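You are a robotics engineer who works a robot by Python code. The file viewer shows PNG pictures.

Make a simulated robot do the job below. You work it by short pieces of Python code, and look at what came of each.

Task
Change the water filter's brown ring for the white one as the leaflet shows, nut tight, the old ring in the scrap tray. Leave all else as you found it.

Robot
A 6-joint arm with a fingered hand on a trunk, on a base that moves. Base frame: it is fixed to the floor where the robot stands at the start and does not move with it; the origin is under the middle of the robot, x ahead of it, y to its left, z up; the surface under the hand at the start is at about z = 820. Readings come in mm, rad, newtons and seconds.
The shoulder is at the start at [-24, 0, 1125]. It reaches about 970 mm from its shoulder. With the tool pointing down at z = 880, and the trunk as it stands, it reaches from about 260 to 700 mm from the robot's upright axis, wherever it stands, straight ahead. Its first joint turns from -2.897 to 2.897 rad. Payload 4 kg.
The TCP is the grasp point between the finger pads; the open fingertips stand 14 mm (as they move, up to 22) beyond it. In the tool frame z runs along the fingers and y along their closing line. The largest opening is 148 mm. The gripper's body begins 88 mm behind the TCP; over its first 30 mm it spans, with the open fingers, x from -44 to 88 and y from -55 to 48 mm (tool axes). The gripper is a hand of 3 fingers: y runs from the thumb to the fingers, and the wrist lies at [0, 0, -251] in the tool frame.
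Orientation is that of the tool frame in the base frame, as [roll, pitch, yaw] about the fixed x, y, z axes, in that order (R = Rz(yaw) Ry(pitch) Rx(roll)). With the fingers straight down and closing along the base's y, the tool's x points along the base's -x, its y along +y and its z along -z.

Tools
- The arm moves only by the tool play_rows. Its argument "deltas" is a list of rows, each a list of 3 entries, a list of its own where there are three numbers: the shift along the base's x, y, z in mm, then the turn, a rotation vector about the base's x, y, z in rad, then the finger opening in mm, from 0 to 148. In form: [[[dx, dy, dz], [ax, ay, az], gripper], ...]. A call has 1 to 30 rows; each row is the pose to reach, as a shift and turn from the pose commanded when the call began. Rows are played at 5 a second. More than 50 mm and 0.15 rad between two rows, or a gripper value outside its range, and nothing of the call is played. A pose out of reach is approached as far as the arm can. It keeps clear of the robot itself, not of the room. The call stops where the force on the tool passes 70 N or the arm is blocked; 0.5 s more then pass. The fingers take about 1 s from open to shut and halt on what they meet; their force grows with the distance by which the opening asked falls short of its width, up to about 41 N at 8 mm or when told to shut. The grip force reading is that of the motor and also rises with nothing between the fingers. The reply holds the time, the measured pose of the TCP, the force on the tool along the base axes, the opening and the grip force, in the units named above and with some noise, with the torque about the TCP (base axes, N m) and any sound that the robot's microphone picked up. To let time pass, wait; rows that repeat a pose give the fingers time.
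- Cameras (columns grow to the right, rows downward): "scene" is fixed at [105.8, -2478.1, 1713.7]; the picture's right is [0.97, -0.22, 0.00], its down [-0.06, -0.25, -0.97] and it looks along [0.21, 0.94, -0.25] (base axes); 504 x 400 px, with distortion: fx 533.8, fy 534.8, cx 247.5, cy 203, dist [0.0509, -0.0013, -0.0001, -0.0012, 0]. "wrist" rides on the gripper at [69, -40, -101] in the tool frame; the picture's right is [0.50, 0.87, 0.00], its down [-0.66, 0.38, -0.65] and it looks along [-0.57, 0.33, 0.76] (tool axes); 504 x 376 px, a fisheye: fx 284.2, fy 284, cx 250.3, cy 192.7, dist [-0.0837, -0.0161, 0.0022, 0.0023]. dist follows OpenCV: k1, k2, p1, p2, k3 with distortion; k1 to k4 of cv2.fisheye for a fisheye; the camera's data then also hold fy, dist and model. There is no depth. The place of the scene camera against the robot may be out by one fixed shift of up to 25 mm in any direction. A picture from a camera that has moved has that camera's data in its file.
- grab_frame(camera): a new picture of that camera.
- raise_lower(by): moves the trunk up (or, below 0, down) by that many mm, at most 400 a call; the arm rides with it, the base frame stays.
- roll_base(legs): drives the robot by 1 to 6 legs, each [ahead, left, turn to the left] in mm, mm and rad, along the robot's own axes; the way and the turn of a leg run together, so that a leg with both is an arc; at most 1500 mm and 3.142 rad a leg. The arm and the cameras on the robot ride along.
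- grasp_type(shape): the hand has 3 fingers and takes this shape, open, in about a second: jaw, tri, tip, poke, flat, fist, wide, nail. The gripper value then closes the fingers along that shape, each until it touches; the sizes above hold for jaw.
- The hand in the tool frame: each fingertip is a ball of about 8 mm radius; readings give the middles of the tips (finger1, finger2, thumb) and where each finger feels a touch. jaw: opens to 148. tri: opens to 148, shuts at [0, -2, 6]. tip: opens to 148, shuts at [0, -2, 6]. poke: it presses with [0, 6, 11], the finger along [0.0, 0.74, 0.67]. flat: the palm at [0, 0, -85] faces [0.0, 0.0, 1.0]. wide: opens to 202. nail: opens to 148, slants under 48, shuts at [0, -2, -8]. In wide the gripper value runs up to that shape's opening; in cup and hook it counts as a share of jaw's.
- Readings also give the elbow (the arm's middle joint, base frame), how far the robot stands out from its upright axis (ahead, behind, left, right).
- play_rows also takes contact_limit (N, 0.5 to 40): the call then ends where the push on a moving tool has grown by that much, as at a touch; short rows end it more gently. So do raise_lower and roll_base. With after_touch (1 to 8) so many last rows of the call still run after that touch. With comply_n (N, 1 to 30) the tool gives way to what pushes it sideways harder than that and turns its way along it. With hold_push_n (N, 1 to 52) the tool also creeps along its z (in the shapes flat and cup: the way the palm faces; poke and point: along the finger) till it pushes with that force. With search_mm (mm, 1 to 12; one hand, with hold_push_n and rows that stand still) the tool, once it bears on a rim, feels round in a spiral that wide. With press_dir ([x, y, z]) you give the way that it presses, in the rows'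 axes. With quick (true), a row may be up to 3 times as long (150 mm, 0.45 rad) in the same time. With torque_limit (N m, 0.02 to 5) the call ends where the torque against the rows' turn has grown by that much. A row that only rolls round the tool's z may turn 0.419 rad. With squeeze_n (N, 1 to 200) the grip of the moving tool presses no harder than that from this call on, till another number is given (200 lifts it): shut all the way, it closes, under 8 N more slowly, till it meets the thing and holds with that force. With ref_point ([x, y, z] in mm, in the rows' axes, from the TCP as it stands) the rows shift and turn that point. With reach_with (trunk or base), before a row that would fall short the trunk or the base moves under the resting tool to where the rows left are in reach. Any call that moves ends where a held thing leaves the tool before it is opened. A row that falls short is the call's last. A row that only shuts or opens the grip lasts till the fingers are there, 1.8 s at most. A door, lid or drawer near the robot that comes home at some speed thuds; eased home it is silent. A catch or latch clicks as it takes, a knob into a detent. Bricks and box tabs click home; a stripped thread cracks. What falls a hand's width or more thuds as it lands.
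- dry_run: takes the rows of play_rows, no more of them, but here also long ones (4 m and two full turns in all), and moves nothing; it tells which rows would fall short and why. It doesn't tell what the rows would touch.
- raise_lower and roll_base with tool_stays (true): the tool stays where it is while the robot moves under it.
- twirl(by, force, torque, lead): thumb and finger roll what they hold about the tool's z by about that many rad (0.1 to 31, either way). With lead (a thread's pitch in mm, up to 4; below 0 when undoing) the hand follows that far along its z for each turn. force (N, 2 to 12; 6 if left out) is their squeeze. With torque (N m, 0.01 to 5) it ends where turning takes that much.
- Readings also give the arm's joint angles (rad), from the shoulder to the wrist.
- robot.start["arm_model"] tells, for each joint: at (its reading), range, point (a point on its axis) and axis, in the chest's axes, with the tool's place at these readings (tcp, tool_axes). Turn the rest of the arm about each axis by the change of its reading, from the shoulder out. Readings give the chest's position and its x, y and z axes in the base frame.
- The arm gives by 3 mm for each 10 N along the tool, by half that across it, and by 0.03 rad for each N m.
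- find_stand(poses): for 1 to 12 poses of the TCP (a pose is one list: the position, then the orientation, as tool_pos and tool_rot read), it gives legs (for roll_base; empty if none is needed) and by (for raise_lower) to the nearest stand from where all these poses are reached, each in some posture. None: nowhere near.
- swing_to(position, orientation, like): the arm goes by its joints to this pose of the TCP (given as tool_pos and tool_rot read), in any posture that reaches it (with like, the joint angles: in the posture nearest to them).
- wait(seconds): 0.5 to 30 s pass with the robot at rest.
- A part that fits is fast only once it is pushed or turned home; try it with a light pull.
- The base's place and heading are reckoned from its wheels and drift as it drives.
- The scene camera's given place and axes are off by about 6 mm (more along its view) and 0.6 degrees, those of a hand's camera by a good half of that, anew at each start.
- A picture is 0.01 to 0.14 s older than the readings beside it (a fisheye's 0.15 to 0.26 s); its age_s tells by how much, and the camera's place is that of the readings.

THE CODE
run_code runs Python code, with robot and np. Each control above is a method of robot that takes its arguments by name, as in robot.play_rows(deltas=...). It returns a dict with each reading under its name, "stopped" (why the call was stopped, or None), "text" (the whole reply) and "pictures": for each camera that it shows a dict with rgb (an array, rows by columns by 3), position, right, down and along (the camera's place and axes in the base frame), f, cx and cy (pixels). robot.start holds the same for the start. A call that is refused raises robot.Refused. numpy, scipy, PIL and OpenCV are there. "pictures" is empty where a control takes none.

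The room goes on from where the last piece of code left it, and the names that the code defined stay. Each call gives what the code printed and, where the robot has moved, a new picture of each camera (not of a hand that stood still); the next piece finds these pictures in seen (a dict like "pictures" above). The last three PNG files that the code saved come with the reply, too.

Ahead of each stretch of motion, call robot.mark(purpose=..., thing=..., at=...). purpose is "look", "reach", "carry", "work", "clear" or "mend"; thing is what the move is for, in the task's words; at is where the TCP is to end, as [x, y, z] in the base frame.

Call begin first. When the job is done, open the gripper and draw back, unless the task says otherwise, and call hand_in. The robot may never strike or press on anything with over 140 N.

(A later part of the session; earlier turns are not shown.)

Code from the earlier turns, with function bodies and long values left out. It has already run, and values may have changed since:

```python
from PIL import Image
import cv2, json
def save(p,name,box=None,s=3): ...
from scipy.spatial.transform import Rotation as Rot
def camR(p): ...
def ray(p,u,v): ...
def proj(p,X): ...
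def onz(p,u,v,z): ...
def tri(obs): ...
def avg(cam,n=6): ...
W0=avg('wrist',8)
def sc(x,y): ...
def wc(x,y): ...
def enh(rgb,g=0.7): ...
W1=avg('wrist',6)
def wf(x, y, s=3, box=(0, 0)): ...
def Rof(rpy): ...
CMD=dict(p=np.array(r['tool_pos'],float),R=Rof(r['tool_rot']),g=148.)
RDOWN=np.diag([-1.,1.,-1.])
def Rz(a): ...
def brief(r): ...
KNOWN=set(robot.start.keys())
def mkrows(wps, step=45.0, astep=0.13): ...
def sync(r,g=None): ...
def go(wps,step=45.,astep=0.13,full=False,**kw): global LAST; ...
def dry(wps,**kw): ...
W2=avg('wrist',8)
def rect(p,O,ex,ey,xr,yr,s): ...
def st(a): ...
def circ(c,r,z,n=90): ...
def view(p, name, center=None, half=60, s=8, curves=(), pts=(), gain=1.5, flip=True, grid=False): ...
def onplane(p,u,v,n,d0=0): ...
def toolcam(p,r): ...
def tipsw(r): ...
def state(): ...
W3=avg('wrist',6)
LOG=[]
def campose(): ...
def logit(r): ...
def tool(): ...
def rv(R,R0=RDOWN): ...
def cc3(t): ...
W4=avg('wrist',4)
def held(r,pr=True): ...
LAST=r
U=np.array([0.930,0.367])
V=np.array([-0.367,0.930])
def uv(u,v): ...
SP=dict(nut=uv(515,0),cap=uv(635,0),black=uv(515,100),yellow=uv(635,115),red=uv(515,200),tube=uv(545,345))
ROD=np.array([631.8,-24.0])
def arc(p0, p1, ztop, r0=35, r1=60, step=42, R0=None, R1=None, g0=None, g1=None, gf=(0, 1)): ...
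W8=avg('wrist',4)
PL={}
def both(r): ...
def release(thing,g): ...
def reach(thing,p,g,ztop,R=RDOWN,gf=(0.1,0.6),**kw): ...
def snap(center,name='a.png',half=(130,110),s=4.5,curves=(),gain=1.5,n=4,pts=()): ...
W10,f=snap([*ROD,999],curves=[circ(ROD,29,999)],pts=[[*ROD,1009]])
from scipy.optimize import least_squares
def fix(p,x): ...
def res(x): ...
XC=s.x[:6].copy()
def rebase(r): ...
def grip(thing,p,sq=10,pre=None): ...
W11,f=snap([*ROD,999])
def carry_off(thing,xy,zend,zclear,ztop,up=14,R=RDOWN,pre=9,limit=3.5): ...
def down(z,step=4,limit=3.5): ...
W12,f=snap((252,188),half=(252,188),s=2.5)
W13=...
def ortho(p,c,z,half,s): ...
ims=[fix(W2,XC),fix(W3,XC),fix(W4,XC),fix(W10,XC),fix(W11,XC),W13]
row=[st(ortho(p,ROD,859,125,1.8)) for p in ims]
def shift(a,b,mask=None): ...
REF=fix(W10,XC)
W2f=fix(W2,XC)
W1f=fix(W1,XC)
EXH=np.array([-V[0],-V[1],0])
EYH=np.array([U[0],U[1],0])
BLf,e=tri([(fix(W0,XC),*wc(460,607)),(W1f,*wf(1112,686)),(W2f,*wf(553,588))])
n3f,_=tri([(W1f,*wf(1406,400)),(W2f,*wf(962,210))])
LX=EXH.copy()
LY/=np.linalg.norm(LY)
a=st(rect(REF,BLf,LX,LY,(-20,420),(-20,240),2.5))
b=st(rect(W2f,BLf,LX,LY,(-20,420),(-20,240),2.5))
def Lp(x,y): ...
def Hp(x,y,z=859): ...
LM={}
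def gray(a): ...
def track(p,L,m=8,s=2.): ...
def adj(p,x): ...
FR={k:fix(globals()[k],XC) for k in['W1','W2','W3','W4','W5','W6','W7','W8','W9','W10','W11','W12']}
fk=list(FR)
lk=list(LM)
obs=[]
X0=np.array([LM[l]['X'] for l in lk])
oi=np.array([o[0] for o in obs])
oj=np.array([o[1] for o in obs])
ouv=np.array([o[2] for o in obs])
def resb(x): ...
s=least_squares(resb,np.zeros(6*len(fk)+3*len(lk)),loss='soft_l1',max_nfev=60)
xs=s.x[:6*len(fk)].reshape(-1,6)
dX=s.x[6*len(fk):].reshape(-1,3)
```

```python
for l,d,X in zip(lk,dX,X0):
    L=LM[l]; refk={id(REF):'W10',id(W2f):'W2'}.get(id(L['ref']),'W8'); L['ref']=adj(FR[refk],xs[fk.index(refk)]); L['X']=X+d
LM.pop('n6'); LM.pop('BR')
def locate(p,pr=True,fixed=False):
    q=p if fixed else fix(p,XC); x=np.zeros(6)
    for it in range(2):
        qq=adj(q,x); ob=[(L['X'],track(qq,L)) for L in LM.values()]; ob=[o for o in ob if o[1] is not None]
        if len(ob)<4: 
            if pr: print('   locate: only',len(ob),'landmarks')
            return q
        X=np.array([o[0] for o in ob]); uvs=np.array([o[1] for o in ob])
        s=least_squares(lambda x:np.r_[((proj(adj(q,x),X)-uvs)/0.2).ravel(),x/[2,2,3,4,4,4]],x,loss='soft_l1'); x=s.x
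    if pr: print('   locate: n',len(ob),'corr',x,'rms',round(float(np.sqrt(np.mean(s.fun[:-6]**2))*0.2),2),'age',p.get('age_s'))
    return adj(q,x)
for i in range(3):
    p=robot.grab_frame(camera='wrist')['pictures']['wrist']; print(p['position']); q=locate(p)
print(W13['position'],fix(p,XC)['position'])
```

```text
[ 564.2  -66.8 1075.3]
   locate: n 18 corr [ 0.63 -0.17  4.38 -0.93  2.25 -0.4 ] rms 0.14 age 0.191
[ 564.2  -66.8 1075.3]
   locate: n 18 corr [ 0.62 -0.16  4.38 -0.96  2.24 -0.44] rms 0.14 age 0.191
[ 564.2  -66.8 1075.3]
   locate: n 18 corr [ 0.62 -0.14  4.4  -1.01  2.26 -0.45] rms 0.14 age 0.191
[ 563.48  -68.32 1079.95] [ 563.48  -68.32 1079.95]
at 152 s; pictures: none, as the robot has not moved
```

```python
def sync(r,g=None,along=None):
    # after a stop the commanded pose lies on the row's line: keep what was commanded across it
    p=np.array(r['tool_pos'],float)
    if g is not None: CMD['g']=g
    CMD['p']=p
def go(wps,step=45.,astep=0.13,full=False,**kw):
    global LAST
    rows,(p,R,g)=mkrows(wps,step,astep); p0=CMD['p'].copy(); R0=CMD['R'].copy()
    r=robot.play_rows(deltas=rows,**kw); LAST=r
    if 'hold_push_n' in kw or 'comply_n' in kw:
        CMD.update(p=np.array(r['tool_pos'],float),R=R,g=g)
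    elif r['stopped']:
        m=np.array(r['tool_pos'],float); P=np.vstack([p0]+[p0+np.array(w[0]) for w in rows]); best=None
        for i in range(len(rows)):
            d=P[i+1]-P[i]; t=np.clip((m-P[i])@d/max(d@d,1e-9),0,1); c=P[i]+t*d; e=np.linalg.norm(m-c)
            if best is None or e<best[0]: best=(e,c,i)
        CMD.update(p=best[1],R=Rot.from_rotvec(rows[best[2]][1]).as_matrix()@R0,g=rows[best[2]][2])
    else: CMD.update(p=p,R=R,g=g)
    if full: print(r['text'])
    else: brief(r)
    return r
KNOWN|={"joints allow a turn about the tool's z of"}|{'stopped in row %d'%i for i in range(40)}
def look(center,name='a.png',half=(130,110),s=4.5,curves=(),gain=1.5,n=3,pts=(),loc=True):
    p=avg('wrist',n); q=locate(p) if loc else fix(p,XC)
    return q,view(q,name,center,half,s,curves=curves,gain=gain,pts=pts)
def toolfrom(q):
    # true tool pose from a corrected picture
    Rf=camR(q).T; U_,_,Vt=np.linalg.svd(Rf); Rf=U_@Vt; Rc=Rf@Rot.from_rotvec(-XC[3:6]*1e-3).as_matrix(); c=q['position']-Rc@XC[:3]
    t=np.mean([l[0] for l in LOG],0); Rm=Rot.from_matrix([l[1] for l in LOG]).mean().as_matrix()
    return c+Rc@t,Rc@Rm
r=grip('tube',[*ROD,977],12)
W14,f=look([*ROD,975],curves=[circ(ROD,29,984),circ(ROD,4,1009),circ(ROD,21,981)],half=(130,120))
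p,R=toolfrom(W14); print('true',p,rv(R)*1000,'cmd',CMD['p'])
```

```text
stop: None | t 153.9 pos [633.6, -27.9, 974.1] rot [-3.141, 0.002, -3.138] F [-0.7, 0.4, 0.7] M [0.02, 0.0, -0.02] open 51.1 gf 12.2
   tips [[30.3, 17.0, 5.1], [-29.9, 17.2, 5.7], [0.2, -33.2, 6.3]] {'touch': [[25.4, 15.4, 5.9], [-24.3, 14.7, 6.1], [0.8, -26.9, 6.2]]}
   tool(cam) [632.79 -26.54 974.47] rot [-0.76 -0.76  2.65] | tips centre [0.15 0.96 5.7 ] r 34.16 | world [632.65 -25.59 968.77] by reading [633.46 -26.95 968.4 ]
   locate: n 15 corr [-0.17  0.48 -0.61 -2.36 -1.44 -0.88] rms 0.12 age 0.193
true [632.81 -26.36 973.87] [-3.12 -2.19  1.77] cmd [631.8 -24.  977. ]
at 154 s; pictures: scene, wrist, a.png
```

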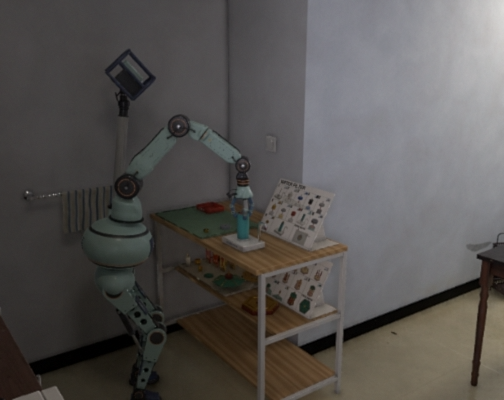

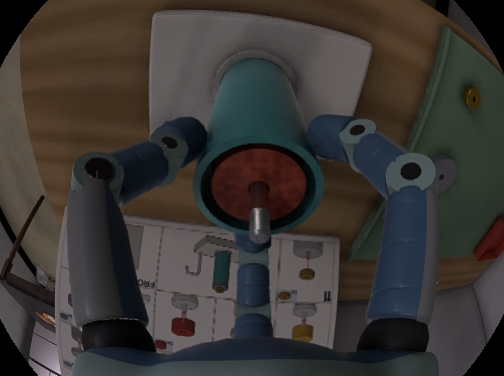

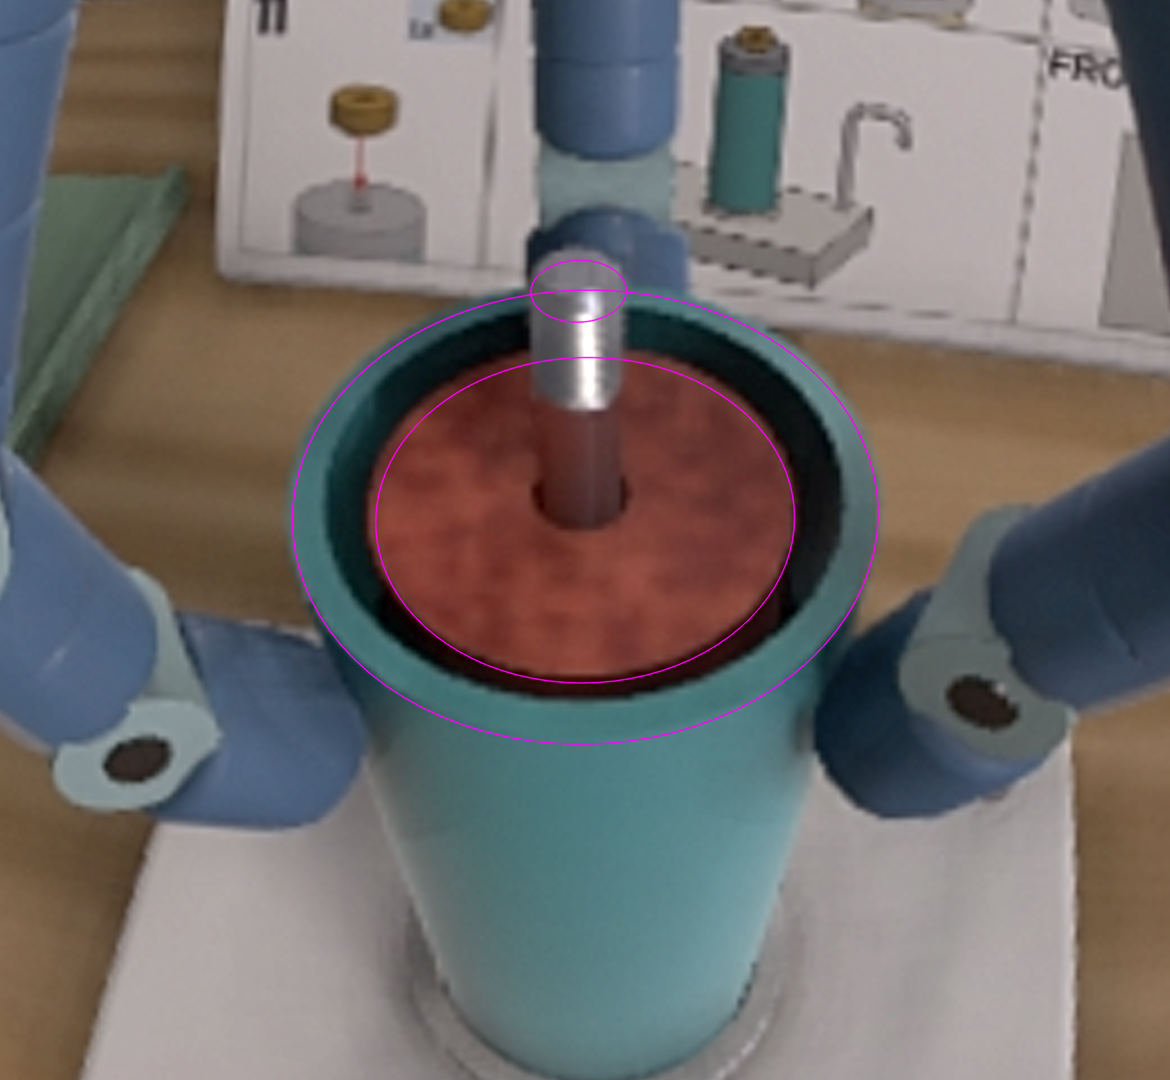

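```python
CMD['p']=p.copy()
robot.mark(purpose="carry",thing="tube",at=[*map(float,SP['tube']),954])
c=np.array([ROD[0]+0.2,ROD[1]-0.8])
w=[([*c,978],None,None),([*c,986],None,None),([*c,1142],None,None,20)]+arc([*c,1142],[*SP['tube'],968],1170,r0=28,r1=70,step=38)
print(len(mkrows(w)[0]))
if len(mkrows(w)[0])>30:
    w=[([*c,979],None,None),([*c,990],None,None),([*c,1142],None,None,26)]+arc([*c,1142],[*SP['tube'],968],1170,r0=28,r1=90,step=45)
    print(len(mkrows(w)[0]))
r=go(w); held(r)
W15,f=snap((252,188),half=(252,188),s=2.5)
S3=avg('scene',10); fs=view(S3,'b.png',[632,-24,930],(40,35),14)
```

```text
33
27
stop: None | t 159.8 pos [377.8, 522.0, 969.2] rot [-3.141, 0.002, -3.138] F [-0.9, 0.7, -0.7] M [0.0, 0.0, 0.01] open 52.2 gf 12.6
   tips [[29.9, 18.3, 6.4], [-28.7, 16.6, 6.5], [0.2, -31.5, 4.7]] {'touch': [[24.8, 15.0, 5.5], [-25.6, 16.1, 5.4], [1.1, -27.5, 4.5]]}
   tool(cam) [377.9  521.79 970.58] rot [-1.06 -0.66  1.94] | tips centre [1.06 1.75 5.87] r 33.26 | world [376.85 523.52 964.71] by reading [376.75 523.74 963.33]
at 160 s; pictures: scene, wrist, a.png, b.png
```

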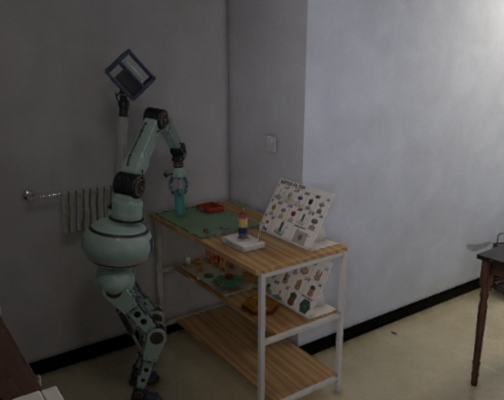

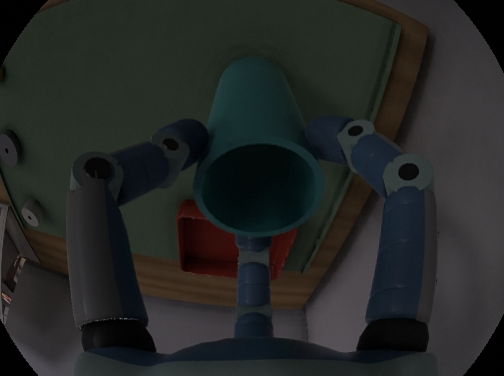

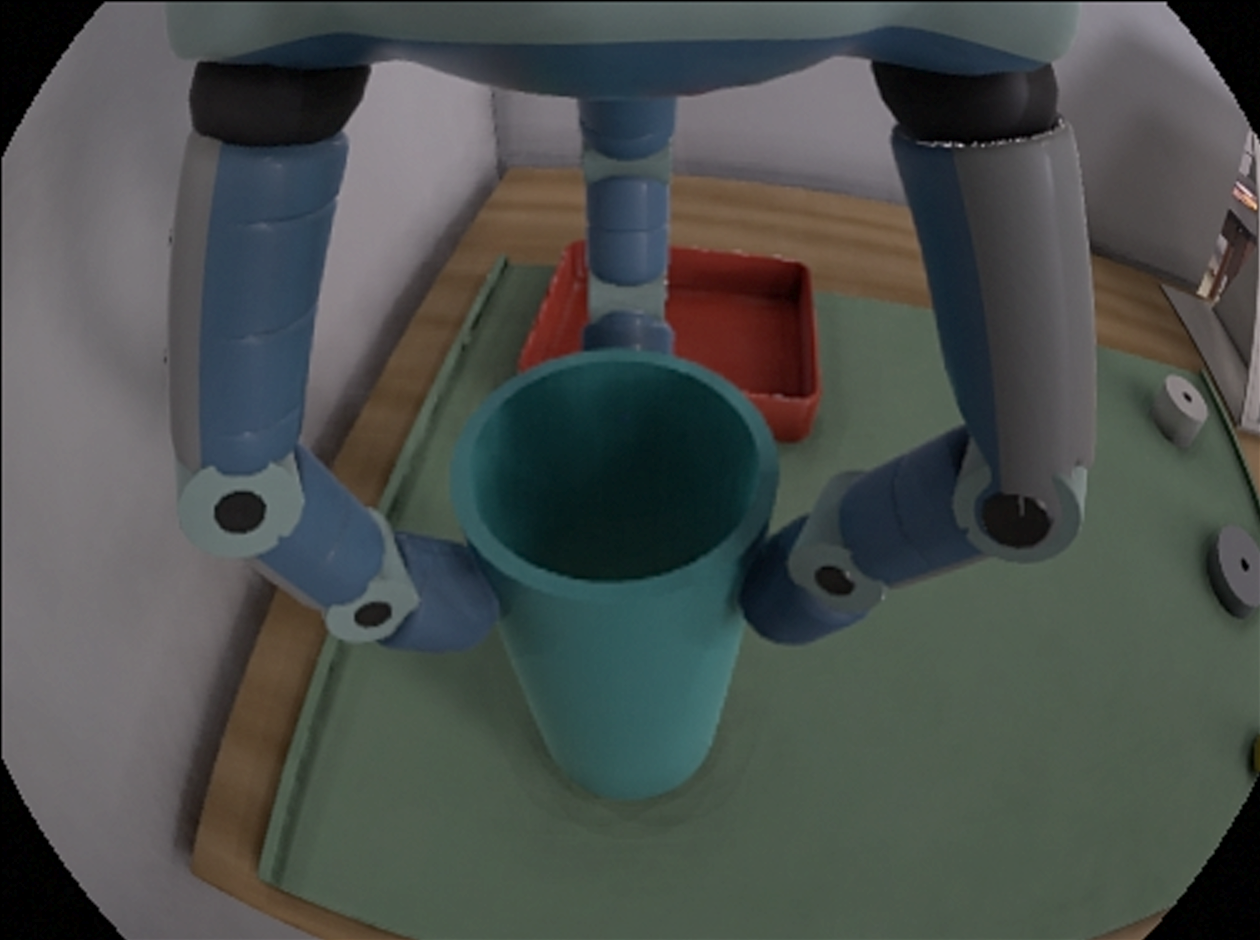

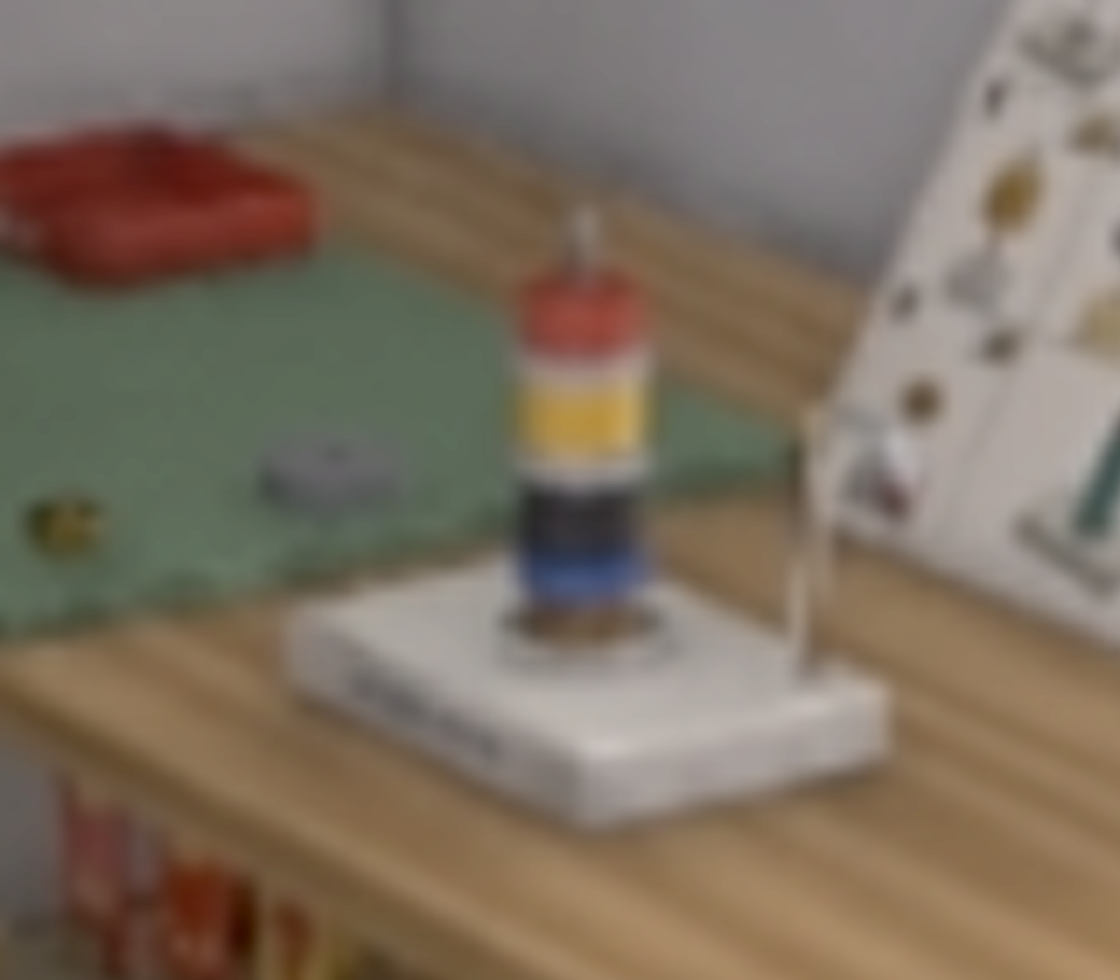

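```python
r=down(945)
if r['stopped']:
    PL['tube']=held(r,False)[:2]; TUBEZ=both(r)[0][2]; print(TUBEZ)
    release('tube',78)
    Wt,f=snap((252,170),'b.png',half=(130,110),s=4)
    r=reach('red ring',[*ROD,980],64,1065,r0=50,r1=35,gf=(0.3,0.7))
    W16,f=look([*ROD,960],curves=[circ(ROD,21.3,982.5),circ(ROD,4,1010)],half=(130,130))
    p,R=toolfrom(W16); print('true',p,rv(R)*1000,'cmd',CMD['p'])
```

```text
stop: stopped in row 6: the force on the tool changed by as much as was asked; the commanded pose now lies on the row's line, as far along as the tool got | t 161.6 pos [380.2, 522.0, 953.6] rot [-3.141, 0.002, -3.138] F [0.2, -0.5, -0.1] M [0.03, -0.03, -0.01] open 51.8 gf 12.1
   tips [[29.9, 18.3, 6.4], [-29.4, 18.3, 5.2], [0.2, -31.5, 4.7]] {'touch': [[25.9, 15.1, 6.1], [-23.8, 15.7, 4.9], [0.5, -27.2, 4.7]]}
   tool(cam) [379.91 521.28 953.54] rot [-1.94 -0.64  4.2 ] | tips centre [0.25 2.23 5.43] r 33.73 | world [379.66 523.5  948.1 ] by reading [379.95 524.22 948.16]
953.5689660411072
stop: None | t 162.8 pos [380.1, 522.1, 953.4] rot [-3.141, 0.002, -3.138] F [0.2, -0.1, 0.4] M [-0.02, 0.01, -0.01] open 78.9 gf 0.1
   tips [[40.6, 23.5, 6.6], [-41.3, 24.7, 5.9], [0.2, -47.0, 6.5]] {'mean force': [0.19, -0.19, 0.28]}
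stop: None | t 167.1 pos [634.5, -24.0, 980.1] rot [3.141, 0.0, -3.136] F [-0.5, -0.6, 0.0] M [-0.02, -0.05, 0.06] open 64.3 gf 0.1
   tips [[35.4, 19.5, 6.6], [-35.4, 20.9, 7.3], [0.2, -39.7, 4.9]] {}
   tool(cam) [632.47 -25.23 978.44] rot [-1.86  0.23  3.01] | tips centre [-0.39  0.71  6.27] r 40.42 | world [632.85 -24.53 972.17] by reading [634.88 -23.28 973.83]
   locate: n 17 corr [ 1.09  0.58  2.61  1.61 -0.61 -0.24] rms 0.15 age 0.201
true [633.63 -24.49 981.16] [-0.25 -0.38  2.76] cmd [631.8 -24.  980. ]
at 167 s; pictures: scene, wrist, b.png, a.png
```

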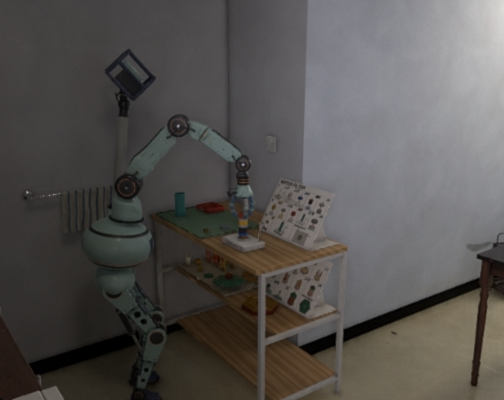

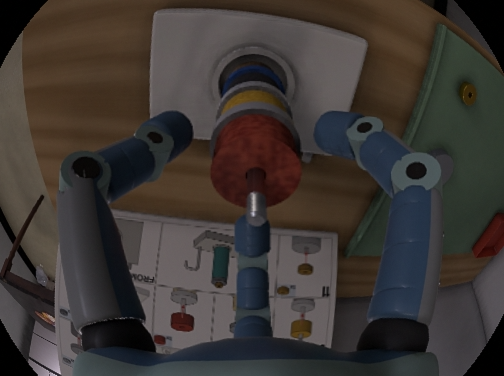

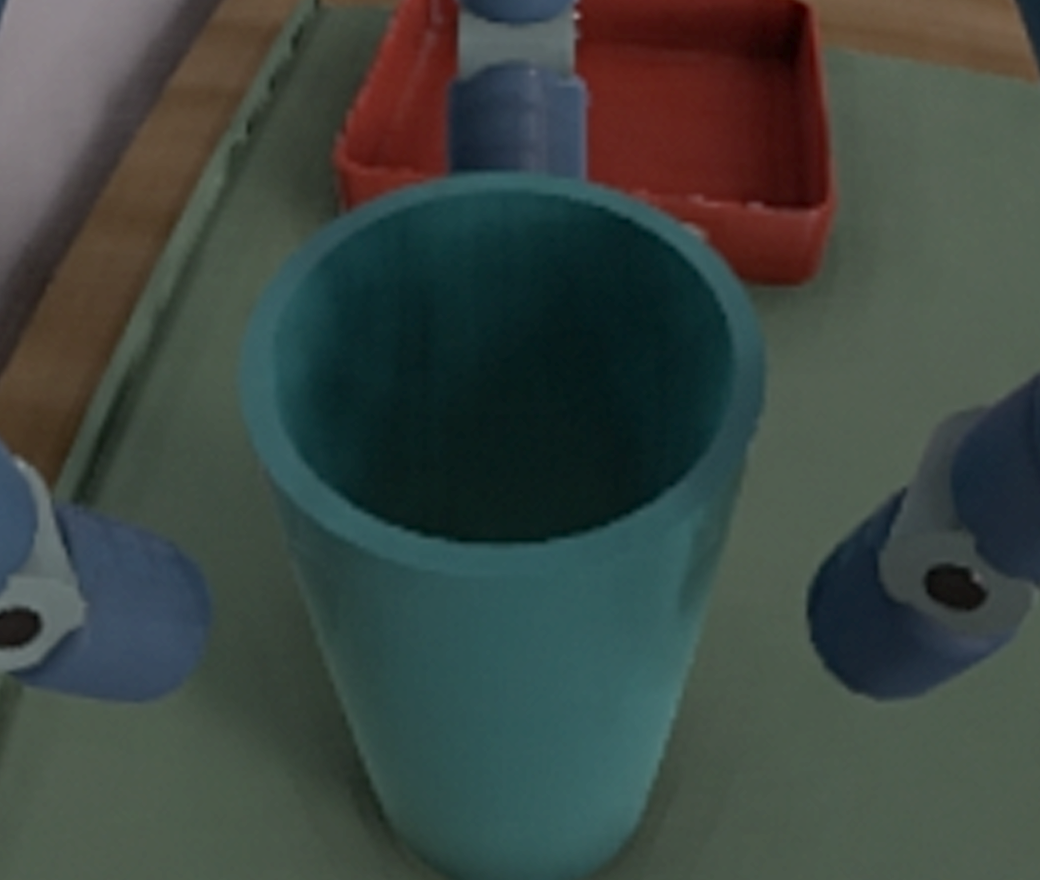

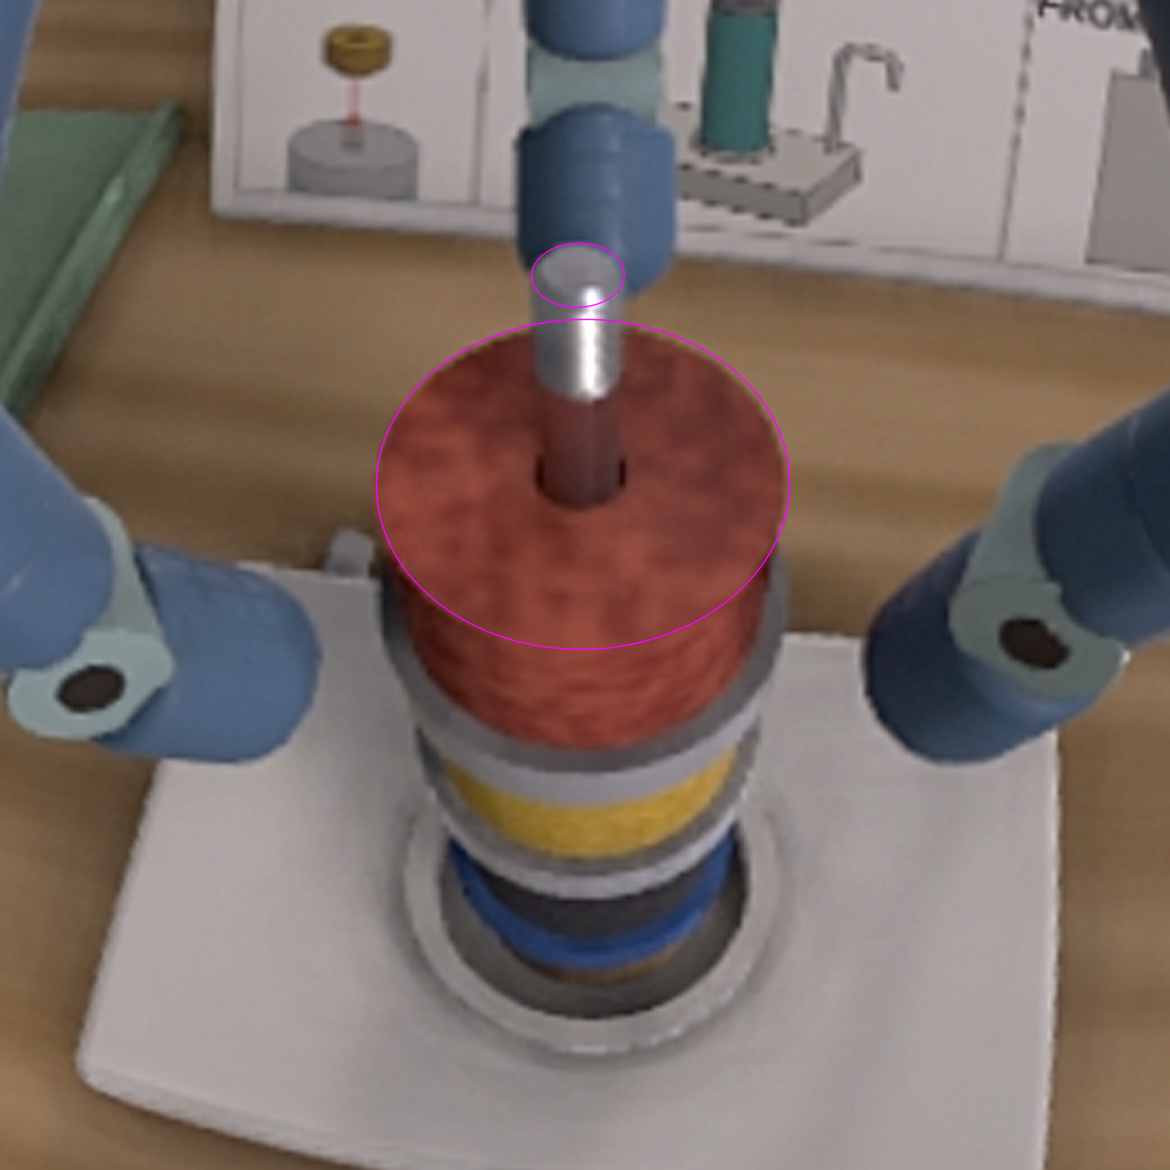

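```python
def oncyl(p,u,v,c,rad):
    o,d=ray(p,u,v); a=d[:2]@d[:2]; e=o[:2]-c; b=e@d[:2]; t=(-b-np.sqrt(b*b-a*(e@e-rad*rad)))/a; return o+d*t
for nm,x,y,rad in[('red top',583,649,21.2),('red bot',585,749,21.2),('g7 top',586,771,23.8),('g7 bot',587,806,23.8),('yel bot',588,858,21.2),('g5 top',589,876,23.8),('g5 bot',590,898,23.8),('blk bot',591,937,21.2),('blue top',592,952,23.8),('blue bot',592,968,23.8),('brown bot',593,984,21.2),('collar in',594,1019,30.5),('collar out',595,1048,36.5)]:
    print(nm,oncyl(W16,*f(x,y),ROD,rad)[2])
cs=[circ(ROD,23.8,959),circ(ROD,23.8,950),circ(ROD,23.8,924),circ(ROD,23.8,915),circ(ROD,23.8,885),circ(ROD,23.8,876),circ(ROD,30.5,855),circ(ROD,36.5,855)]
f=view(W16,'a.png',[*ROD,915],(60,70),9,curves=cs)
f=view(W16,'b.png',[*ROD,915],(60,70),9)
```

```text
red top 982.2957761414617
red bot 959.682092612623
g7 top 959.4879930853427
g7 bot 949.1601134001337
yel bot 923.5134524132948
g5 top 923.2890086953349
g5 bot 913.2217965717387
blk bot 883.1590876340224
blue top 882.7443995455831
blue bot 871.6490650817582
brown bot 848.7628243319081
collar in 857.9350841087777
collar out 858.9103669111039
at 167 s; pictures: a.png, b.png
```

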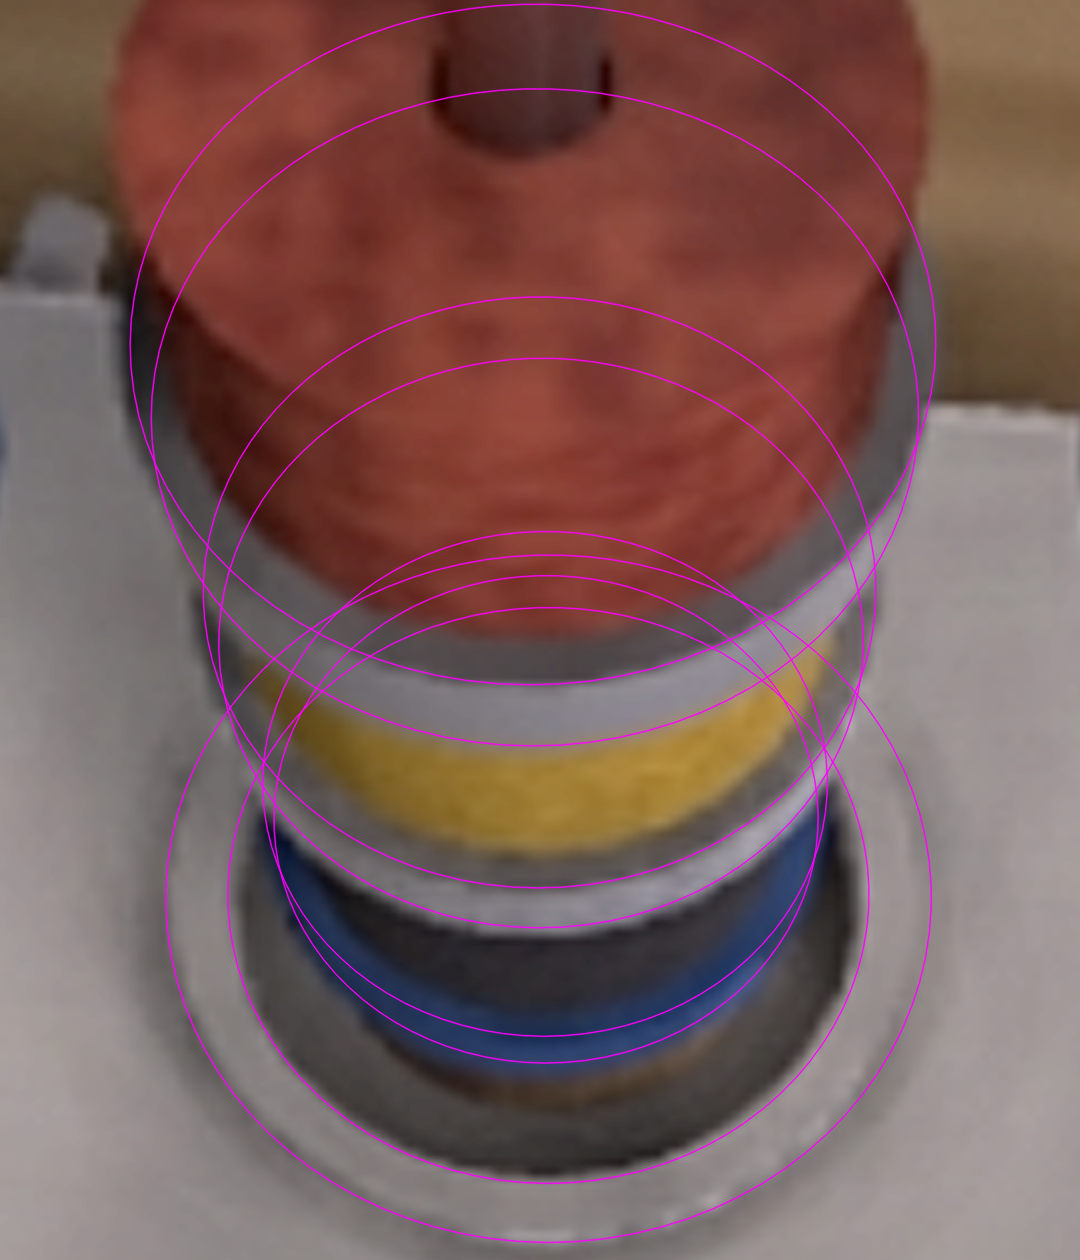

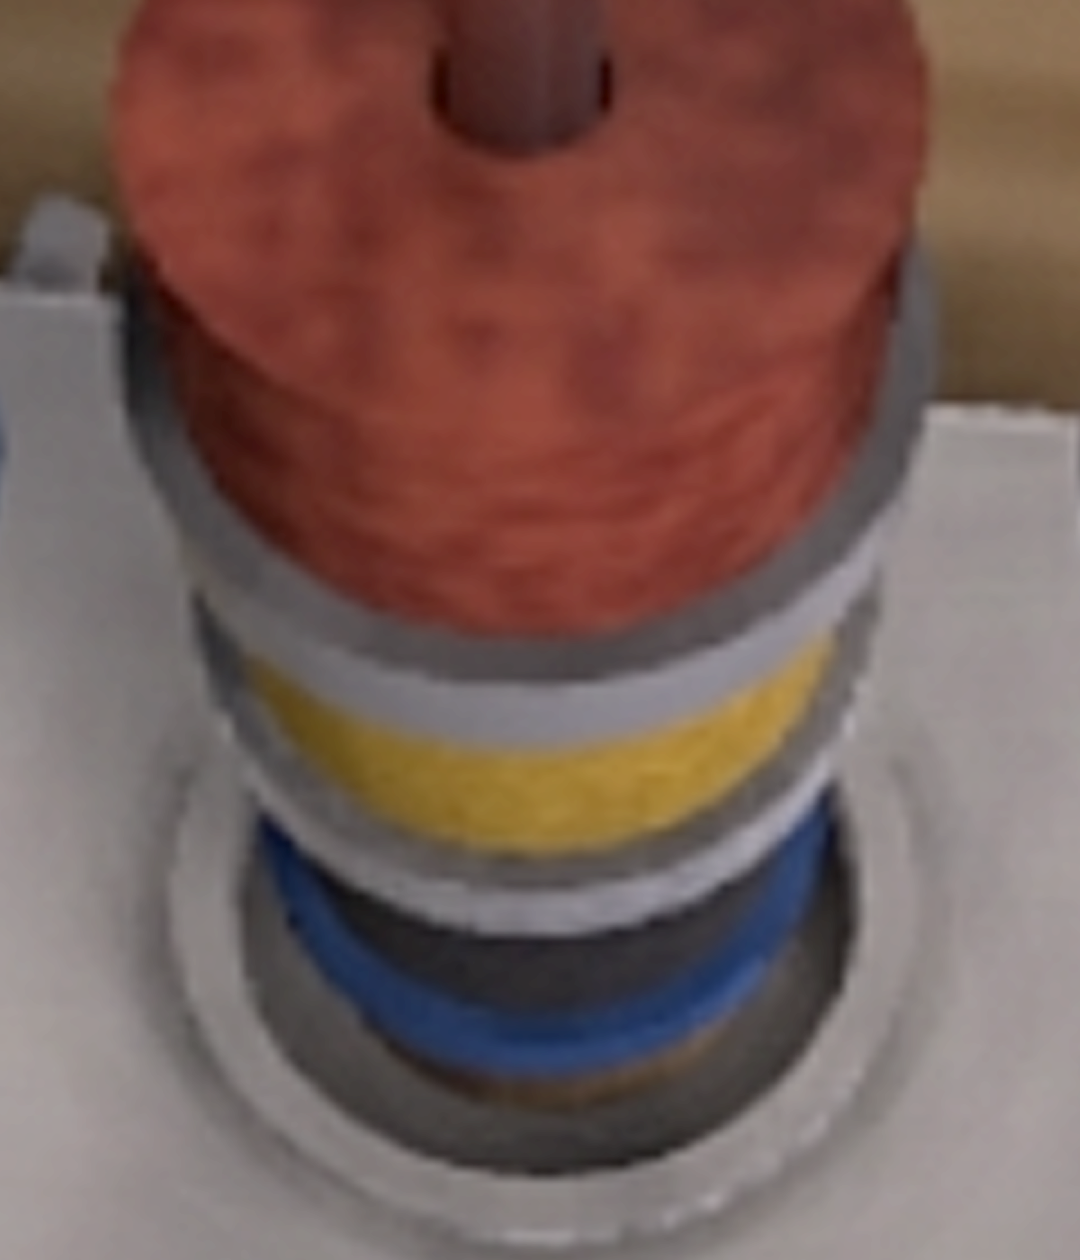

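```python
CMD['p']=np.array([633.4,-24.3,979.8])
r=grip('red ring',[*ROD,980],9)
W17,f=look([*ROD,975],'b.png',half=(110,100))
p,R=toolfrom(W17); print('true',p,rv(R)*1000)
if all(t is not None for t in r.get('touch',[None])):
    r=carry_off('red ring',SP['red'],849.5,1038,1062,up=16,pre=8)
    r=down(842)
    Wr,f=snap((252,170),'a.png',half=(130,110),s=4)
```

```text
stop: None | t 168.9 pos [631.9, -23.8, 979.5] rot [-3.141, 0.002, -3.138] F [-0.7, -0.4, -0.3] M [-0.03, 0.03, 0.01] open 38.6 gf 8.9
   tips [[22.9, 12.7, 5.5], [-22.4, 12.5, 4.8], [0.1, -26.0, 4.5]] {'touch': [[18.0, 10.6, 4.3], [-17.2, 11.6, 5.0], [0.0, -21.0, 4.9]]}
   tool(cam) [631.36 -22.73 979.25] rot [-0.65 -0.59  3.38] | tips centre [ 0.31 -0.06  4.93] r 25.95 | world [631.05 -22.79 974.32] by reading [631.6  -23.86 974.57]
   locate: n 15 corr [ 0.32 -0.75 -0.73 -1.7  -1.38 -1.38] rms 0.1 age 0.2
true [631.88 -23.75 978.55] [-2.36 -1.97  1.99]
stop: None | t 174.0 pos [405.9, 377.9, 857.1] rot [-3.141, 0.0, -3.138] F [0.5, 0.5, 0.3] M [-0.01, -0.01, 0.0] open 38.6 gf 9.5
   tips [[20.9, 13.4, 5.0], [-22.2, 13.0, 5.9], [0.1, -26.0, 4.5]] {'touch': [[16.7, 11.7, 4.3], [-16.6, 11.0, 6.1], [0.9, -19.5, 5.1]]}
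   tool(cam) [404.03 377.41 856.21] rot [-2.07  1.1   1.59] | tips centre [-0.52 -0.48  5.13] r 25.53 | world [404.55 376.92 851.08] by reading [406.42 377.42 851.97]
stop: stopped in row 4: the force on the tool changed by as much as was asked; the commanded pose now lies on the row's line, as far along as the tool got | t 175.4 pos [405.3, 376.9, 847.0] rot [-3.141, 0.002, -3.138] F [0.5, 0.4, 0.5] M [0.0, 0.01, 0.03] open 39.7 gf 8.5
   tips [[20.9, 13.4, 5.0], [-21.9, 13.6, 4.8], [-0.1, -25.6, 4.8]] {'touch': [[17.7, 10.9, 5.2], [-17.7, 11.6, 5.5], [-0.8, -19.9, 5.1]]}
   tool(cam) [404.32 376.3  847.05] rot [-0.49 -1.56  4.47] | tips centre [-0.56 -0.2   4.87] r 25.41 | world [404.89 376.1  842.19] by reading [405.87 376.7  842.13]
at 175 s; pictures: scene, wrist, b.png, a.png
```

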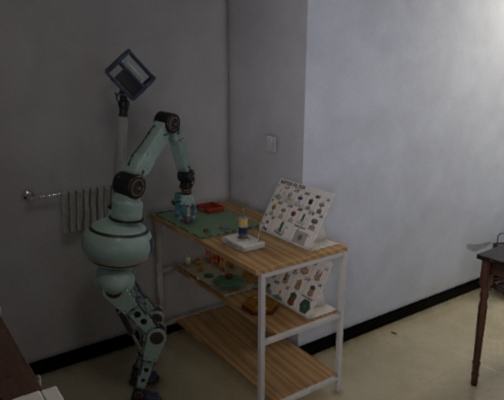

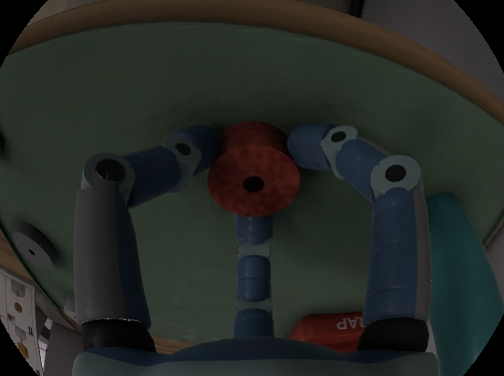

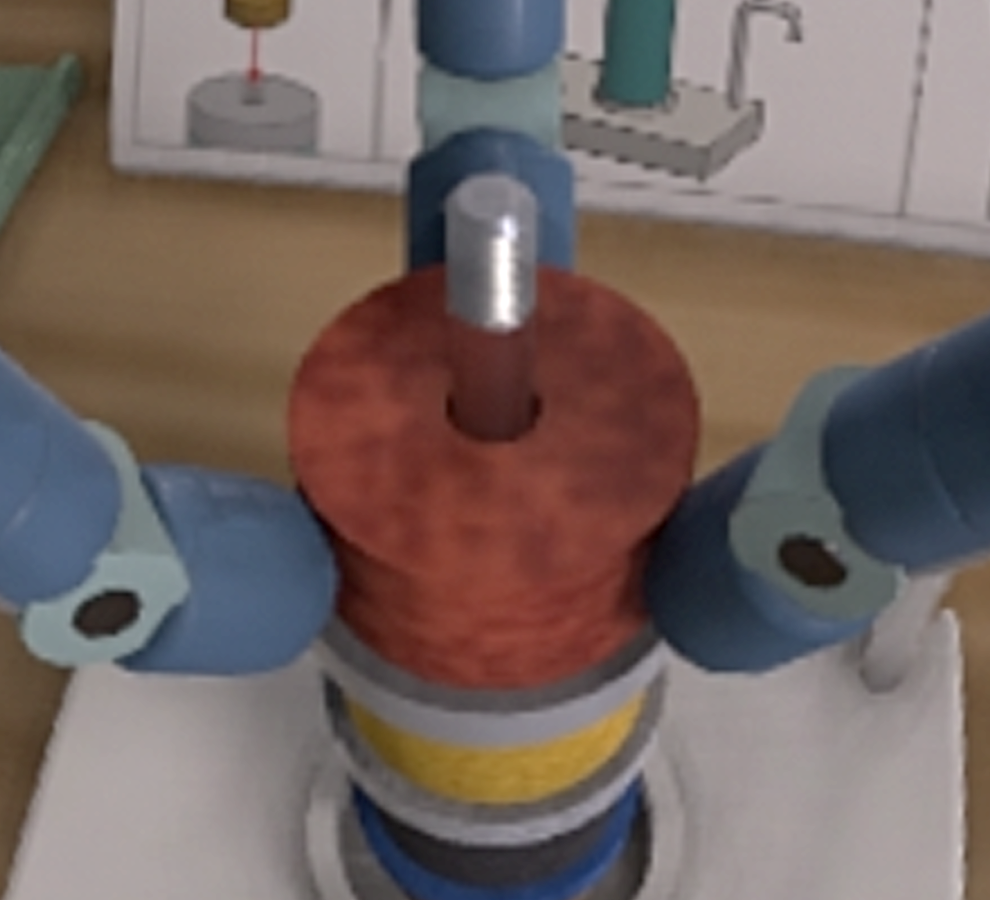

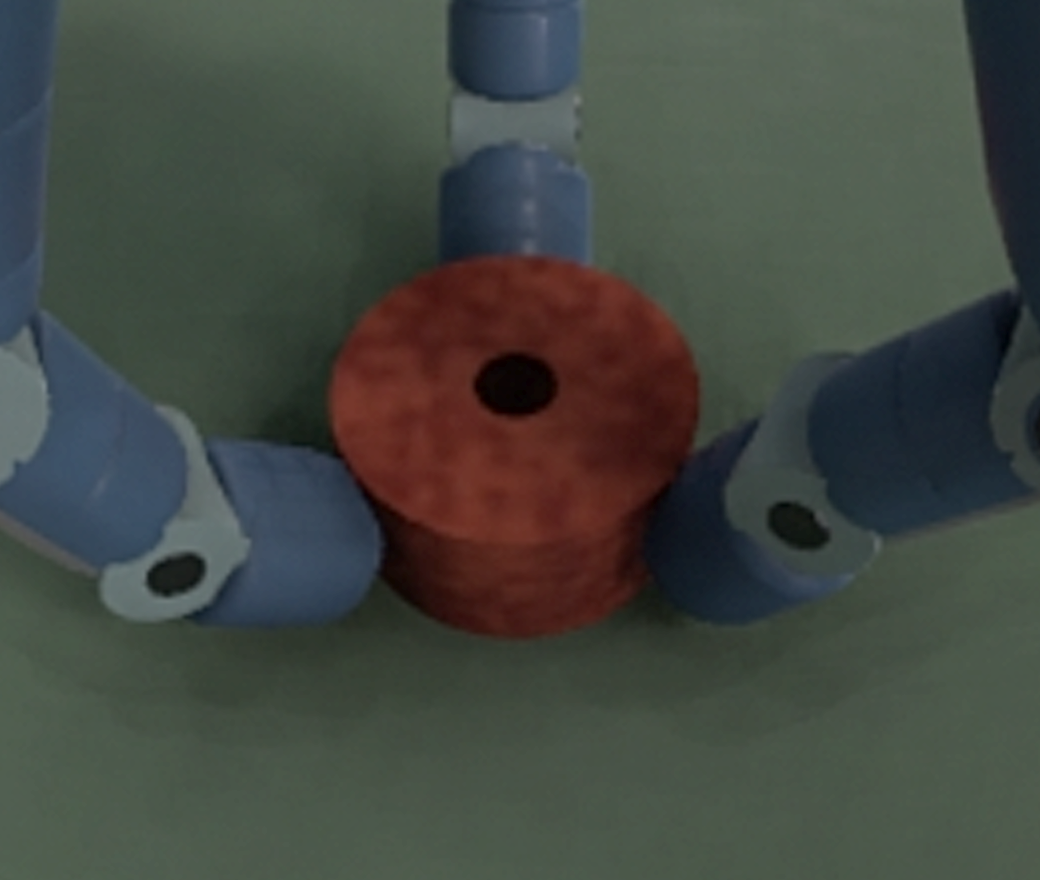

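```python
PL['red']=held(r,False)[:2]
release('red ring',60)
def at_rod(thing,z,g,curves=(),ztop=1062):
    r=reach(thing,[*ROD,z+1],g,ztop,r0=50,r1=35,gf=(0.3,0.7))
    q,f=look([*ROD,z-10],curves=curves,half=(120,120))
    p,R=toolfrom(q); pb,Rb=both(r); print('vision',p,rv(R)*1000,'readings',pb,'cmd',CMD['p'])
    CMD['p']=np.array([p[0],p[1],pb[2]]); return r,q,f
r,W18,f=at_rod('grey disc',960,68,[circ(ROD,24,959.5),circ(ROD,24,949.5)])
```

```text
stop: None | t 176.8 pos [405.2, 376.9, 846.9] rot [-3.141, 0.002, -3.138] F [-0.3, 0.7, 1.4] M [-0.02, -0.03, -0.01] open 59.5 gf 0.1
   tips [[32.7, 18.5, 6.3], [-32.7, 19.5, 6.2], [0.3, -38.0, 6.4]] {'mean force': [0.22, -0.08, 0.24]}
stop: None | t 181.2 pos [627.7, -23.9, 961.7] rot [-3.141, 0.0, -3.136] F [-0.2, 0.6, -0.1] M [-0.06, 0.03, -0.03] open 67.0 gf 0.1
   tips [[35.3, 21.1, 6.5], [-35.9, 21.5, 5.4], [0.2, -42.0, 6.3]] {}
   tool(cam) [627.84 -24.   961.92] rot [-1.4  -0.37  4.15] | tips centre [-0.42 -0.34  6.07] r 41.66 | world [628.27 -24.34 955.86] by reading [628.12 -24.24 955.63]
   locate: n 17 corr [ 0.03 -0.09  1.02 -0.55  0.55 -0.96] rms 0.09 age 0.191
vision [627.85 -24.21 962.88] [-1.94  0.19  3.19] readings [627.77 -23.95 961.81] cmd [631.8 -24.  961. ]
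at 181 s; pictures: scene, wrist, a.png
```

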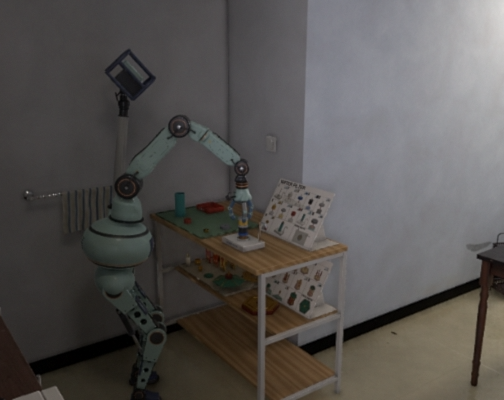

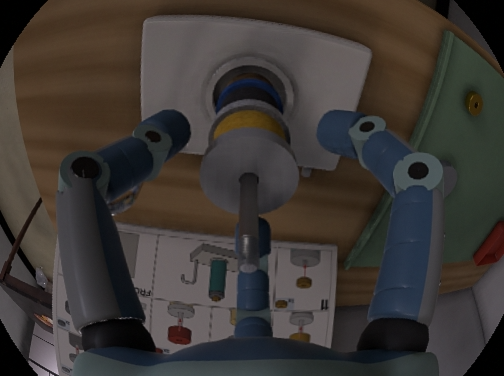

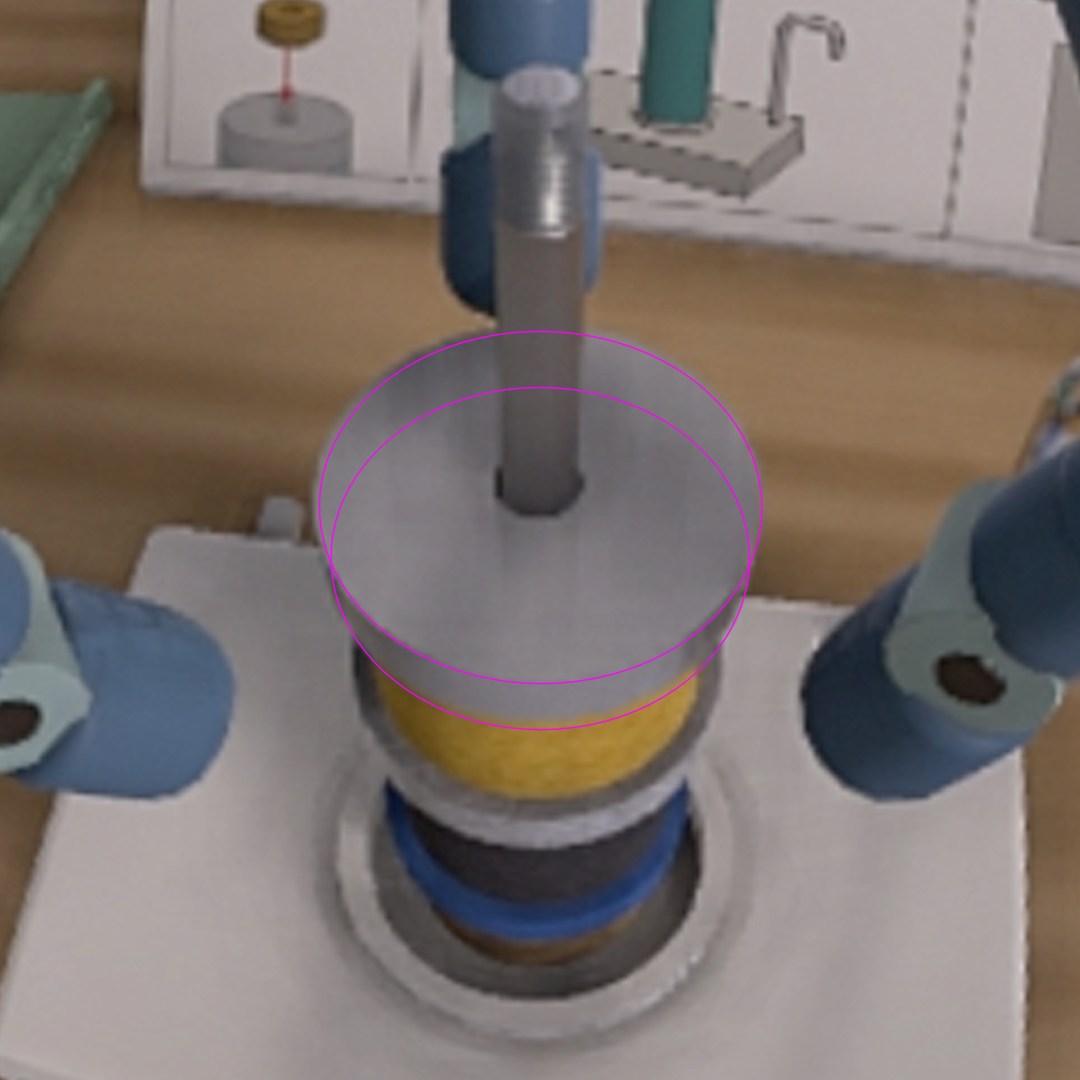

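```python
OFF=np.array([1.6,-0.3,-0.2])+(CMD['p']-np.array([*ROD,961.]))   # CMD minus the true command
def setp(p):
    global OFF
    p=np.array(p,float); OFF=OFF+(p-CMD['p']); CMD['p']=p
def unoff():
    global OFF
    CMD['p']=CMD['p']-OFF; OFF=np.zeros(3)
def carry_off(thing,xy,zend,zclear,ztop,up=18,R=RDOWN,pre=8):
    robot.mark(purpose="carry",thing=thing,at=[float(xy[0]),float(xy[1]),float(zend)])
    unoff(); p0=CMD['p'].copy(); p1=np.array([p0[0],p0[1],zclear])
    w=[(p0+[0,0,5],None,None)]+[(p1,None,None,up)]+arc(p1,[*xy,zend+pre],ztop,r0=ztop-zclear,R1=R)
    r=go(w); held(r); return r
def at_rod(thing,z,g,curves=(),ztop=1062):
    unoff(); r=reach(thing,[*ROD,z+1],g,ztop,r0=50,r1=35,gf=(0.3,0.7))
    q,f=look([*ROD,z-10],curves=curves,half=(120,120))
    p,R=toolfrom(q); pb,Rb=both(r); print('vision',p,rv(R)*1000,'readings',pb,'cmd',CMD['p'])
    setp([p[0],p[1],pb[2]]); return r,q,f
r=grip('grey disc',[*ROD,960],9)
W19,f=look([*ROD,955],'b.png',half=(110,100))
p,R=toolfrom(W19); print('true',p,rv(R)*1000)
if all(t is not None for t in r.get('touch',[None])):
    r=carry_off('grey disc',PL['red'],862,1035,1060,pre=9)
    Wr,f=look((252,170),'a.png',half=(130,110),s=4,loc=False,curves=[circ(PL['red'],21.2,829)])
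```

```text
stop: None | t 182.8 pos [631.8, -24.5, 959.2] rot [-3.141, 0.002, -3.138] F [-0.1, -0.1, 0.2] M [0.0, -0.03, 0.01] open 43.1 gf 9.2
   tips [[24.7, 15.3, 5.1], [-24.8, 13.5, 6.1], [-0.2, -29.1, 5.5]] {'touch': [[20.0, 12.6, 4.8], [-20.4, 11.5, 5.6], [-0.9, -24.0, 6.1]]}
   tool(cam) [632.84 -23.42 958.8 ] rot [ 0.35 -1.75  1.83] | tips centre [ 0.48 -0.3   5.57] r 28.81 | world [632.37 -23.72 953.24] by reading [631.33 -24.81 953.63]
   locate: n 13 corr [-1.18  0.5  -0.66 -3.04 -0.84  0.36] rms 0.14 age 0.19
true [631.74 -23.21 958.08] [-2.69 -2.59  2.2 ]
stop: None | t 187.6 pos [402.9, 376.2, 869.3] rot [-3.141, 0.0, -3.138] F [0.8, -0.1, -0.6] M [0.01, 0.0, -0.01] open 43.1 gf 8.9
   tips [[25.1, 14.5, 5.3], [-24.4, 14.5, 5.5], [-0.2, -29.1, 5.5]] {'touch': [[19.4, 11.7, 6.0], [-20.6, 12.4, 5.9], [-0.2, -23.9, 5.8]]}
   tool(cam) [403.52 376.14 869.35] rot [-1.79 -0.74  4.39] | tips centre [ 0.35 -0.28  5.43] r 28.83 | world [403.17 375.85 863.91] by reading [402.55 375.92 863.87]
at 188 s; pictures: scene, wrist, b.png, a.png
```

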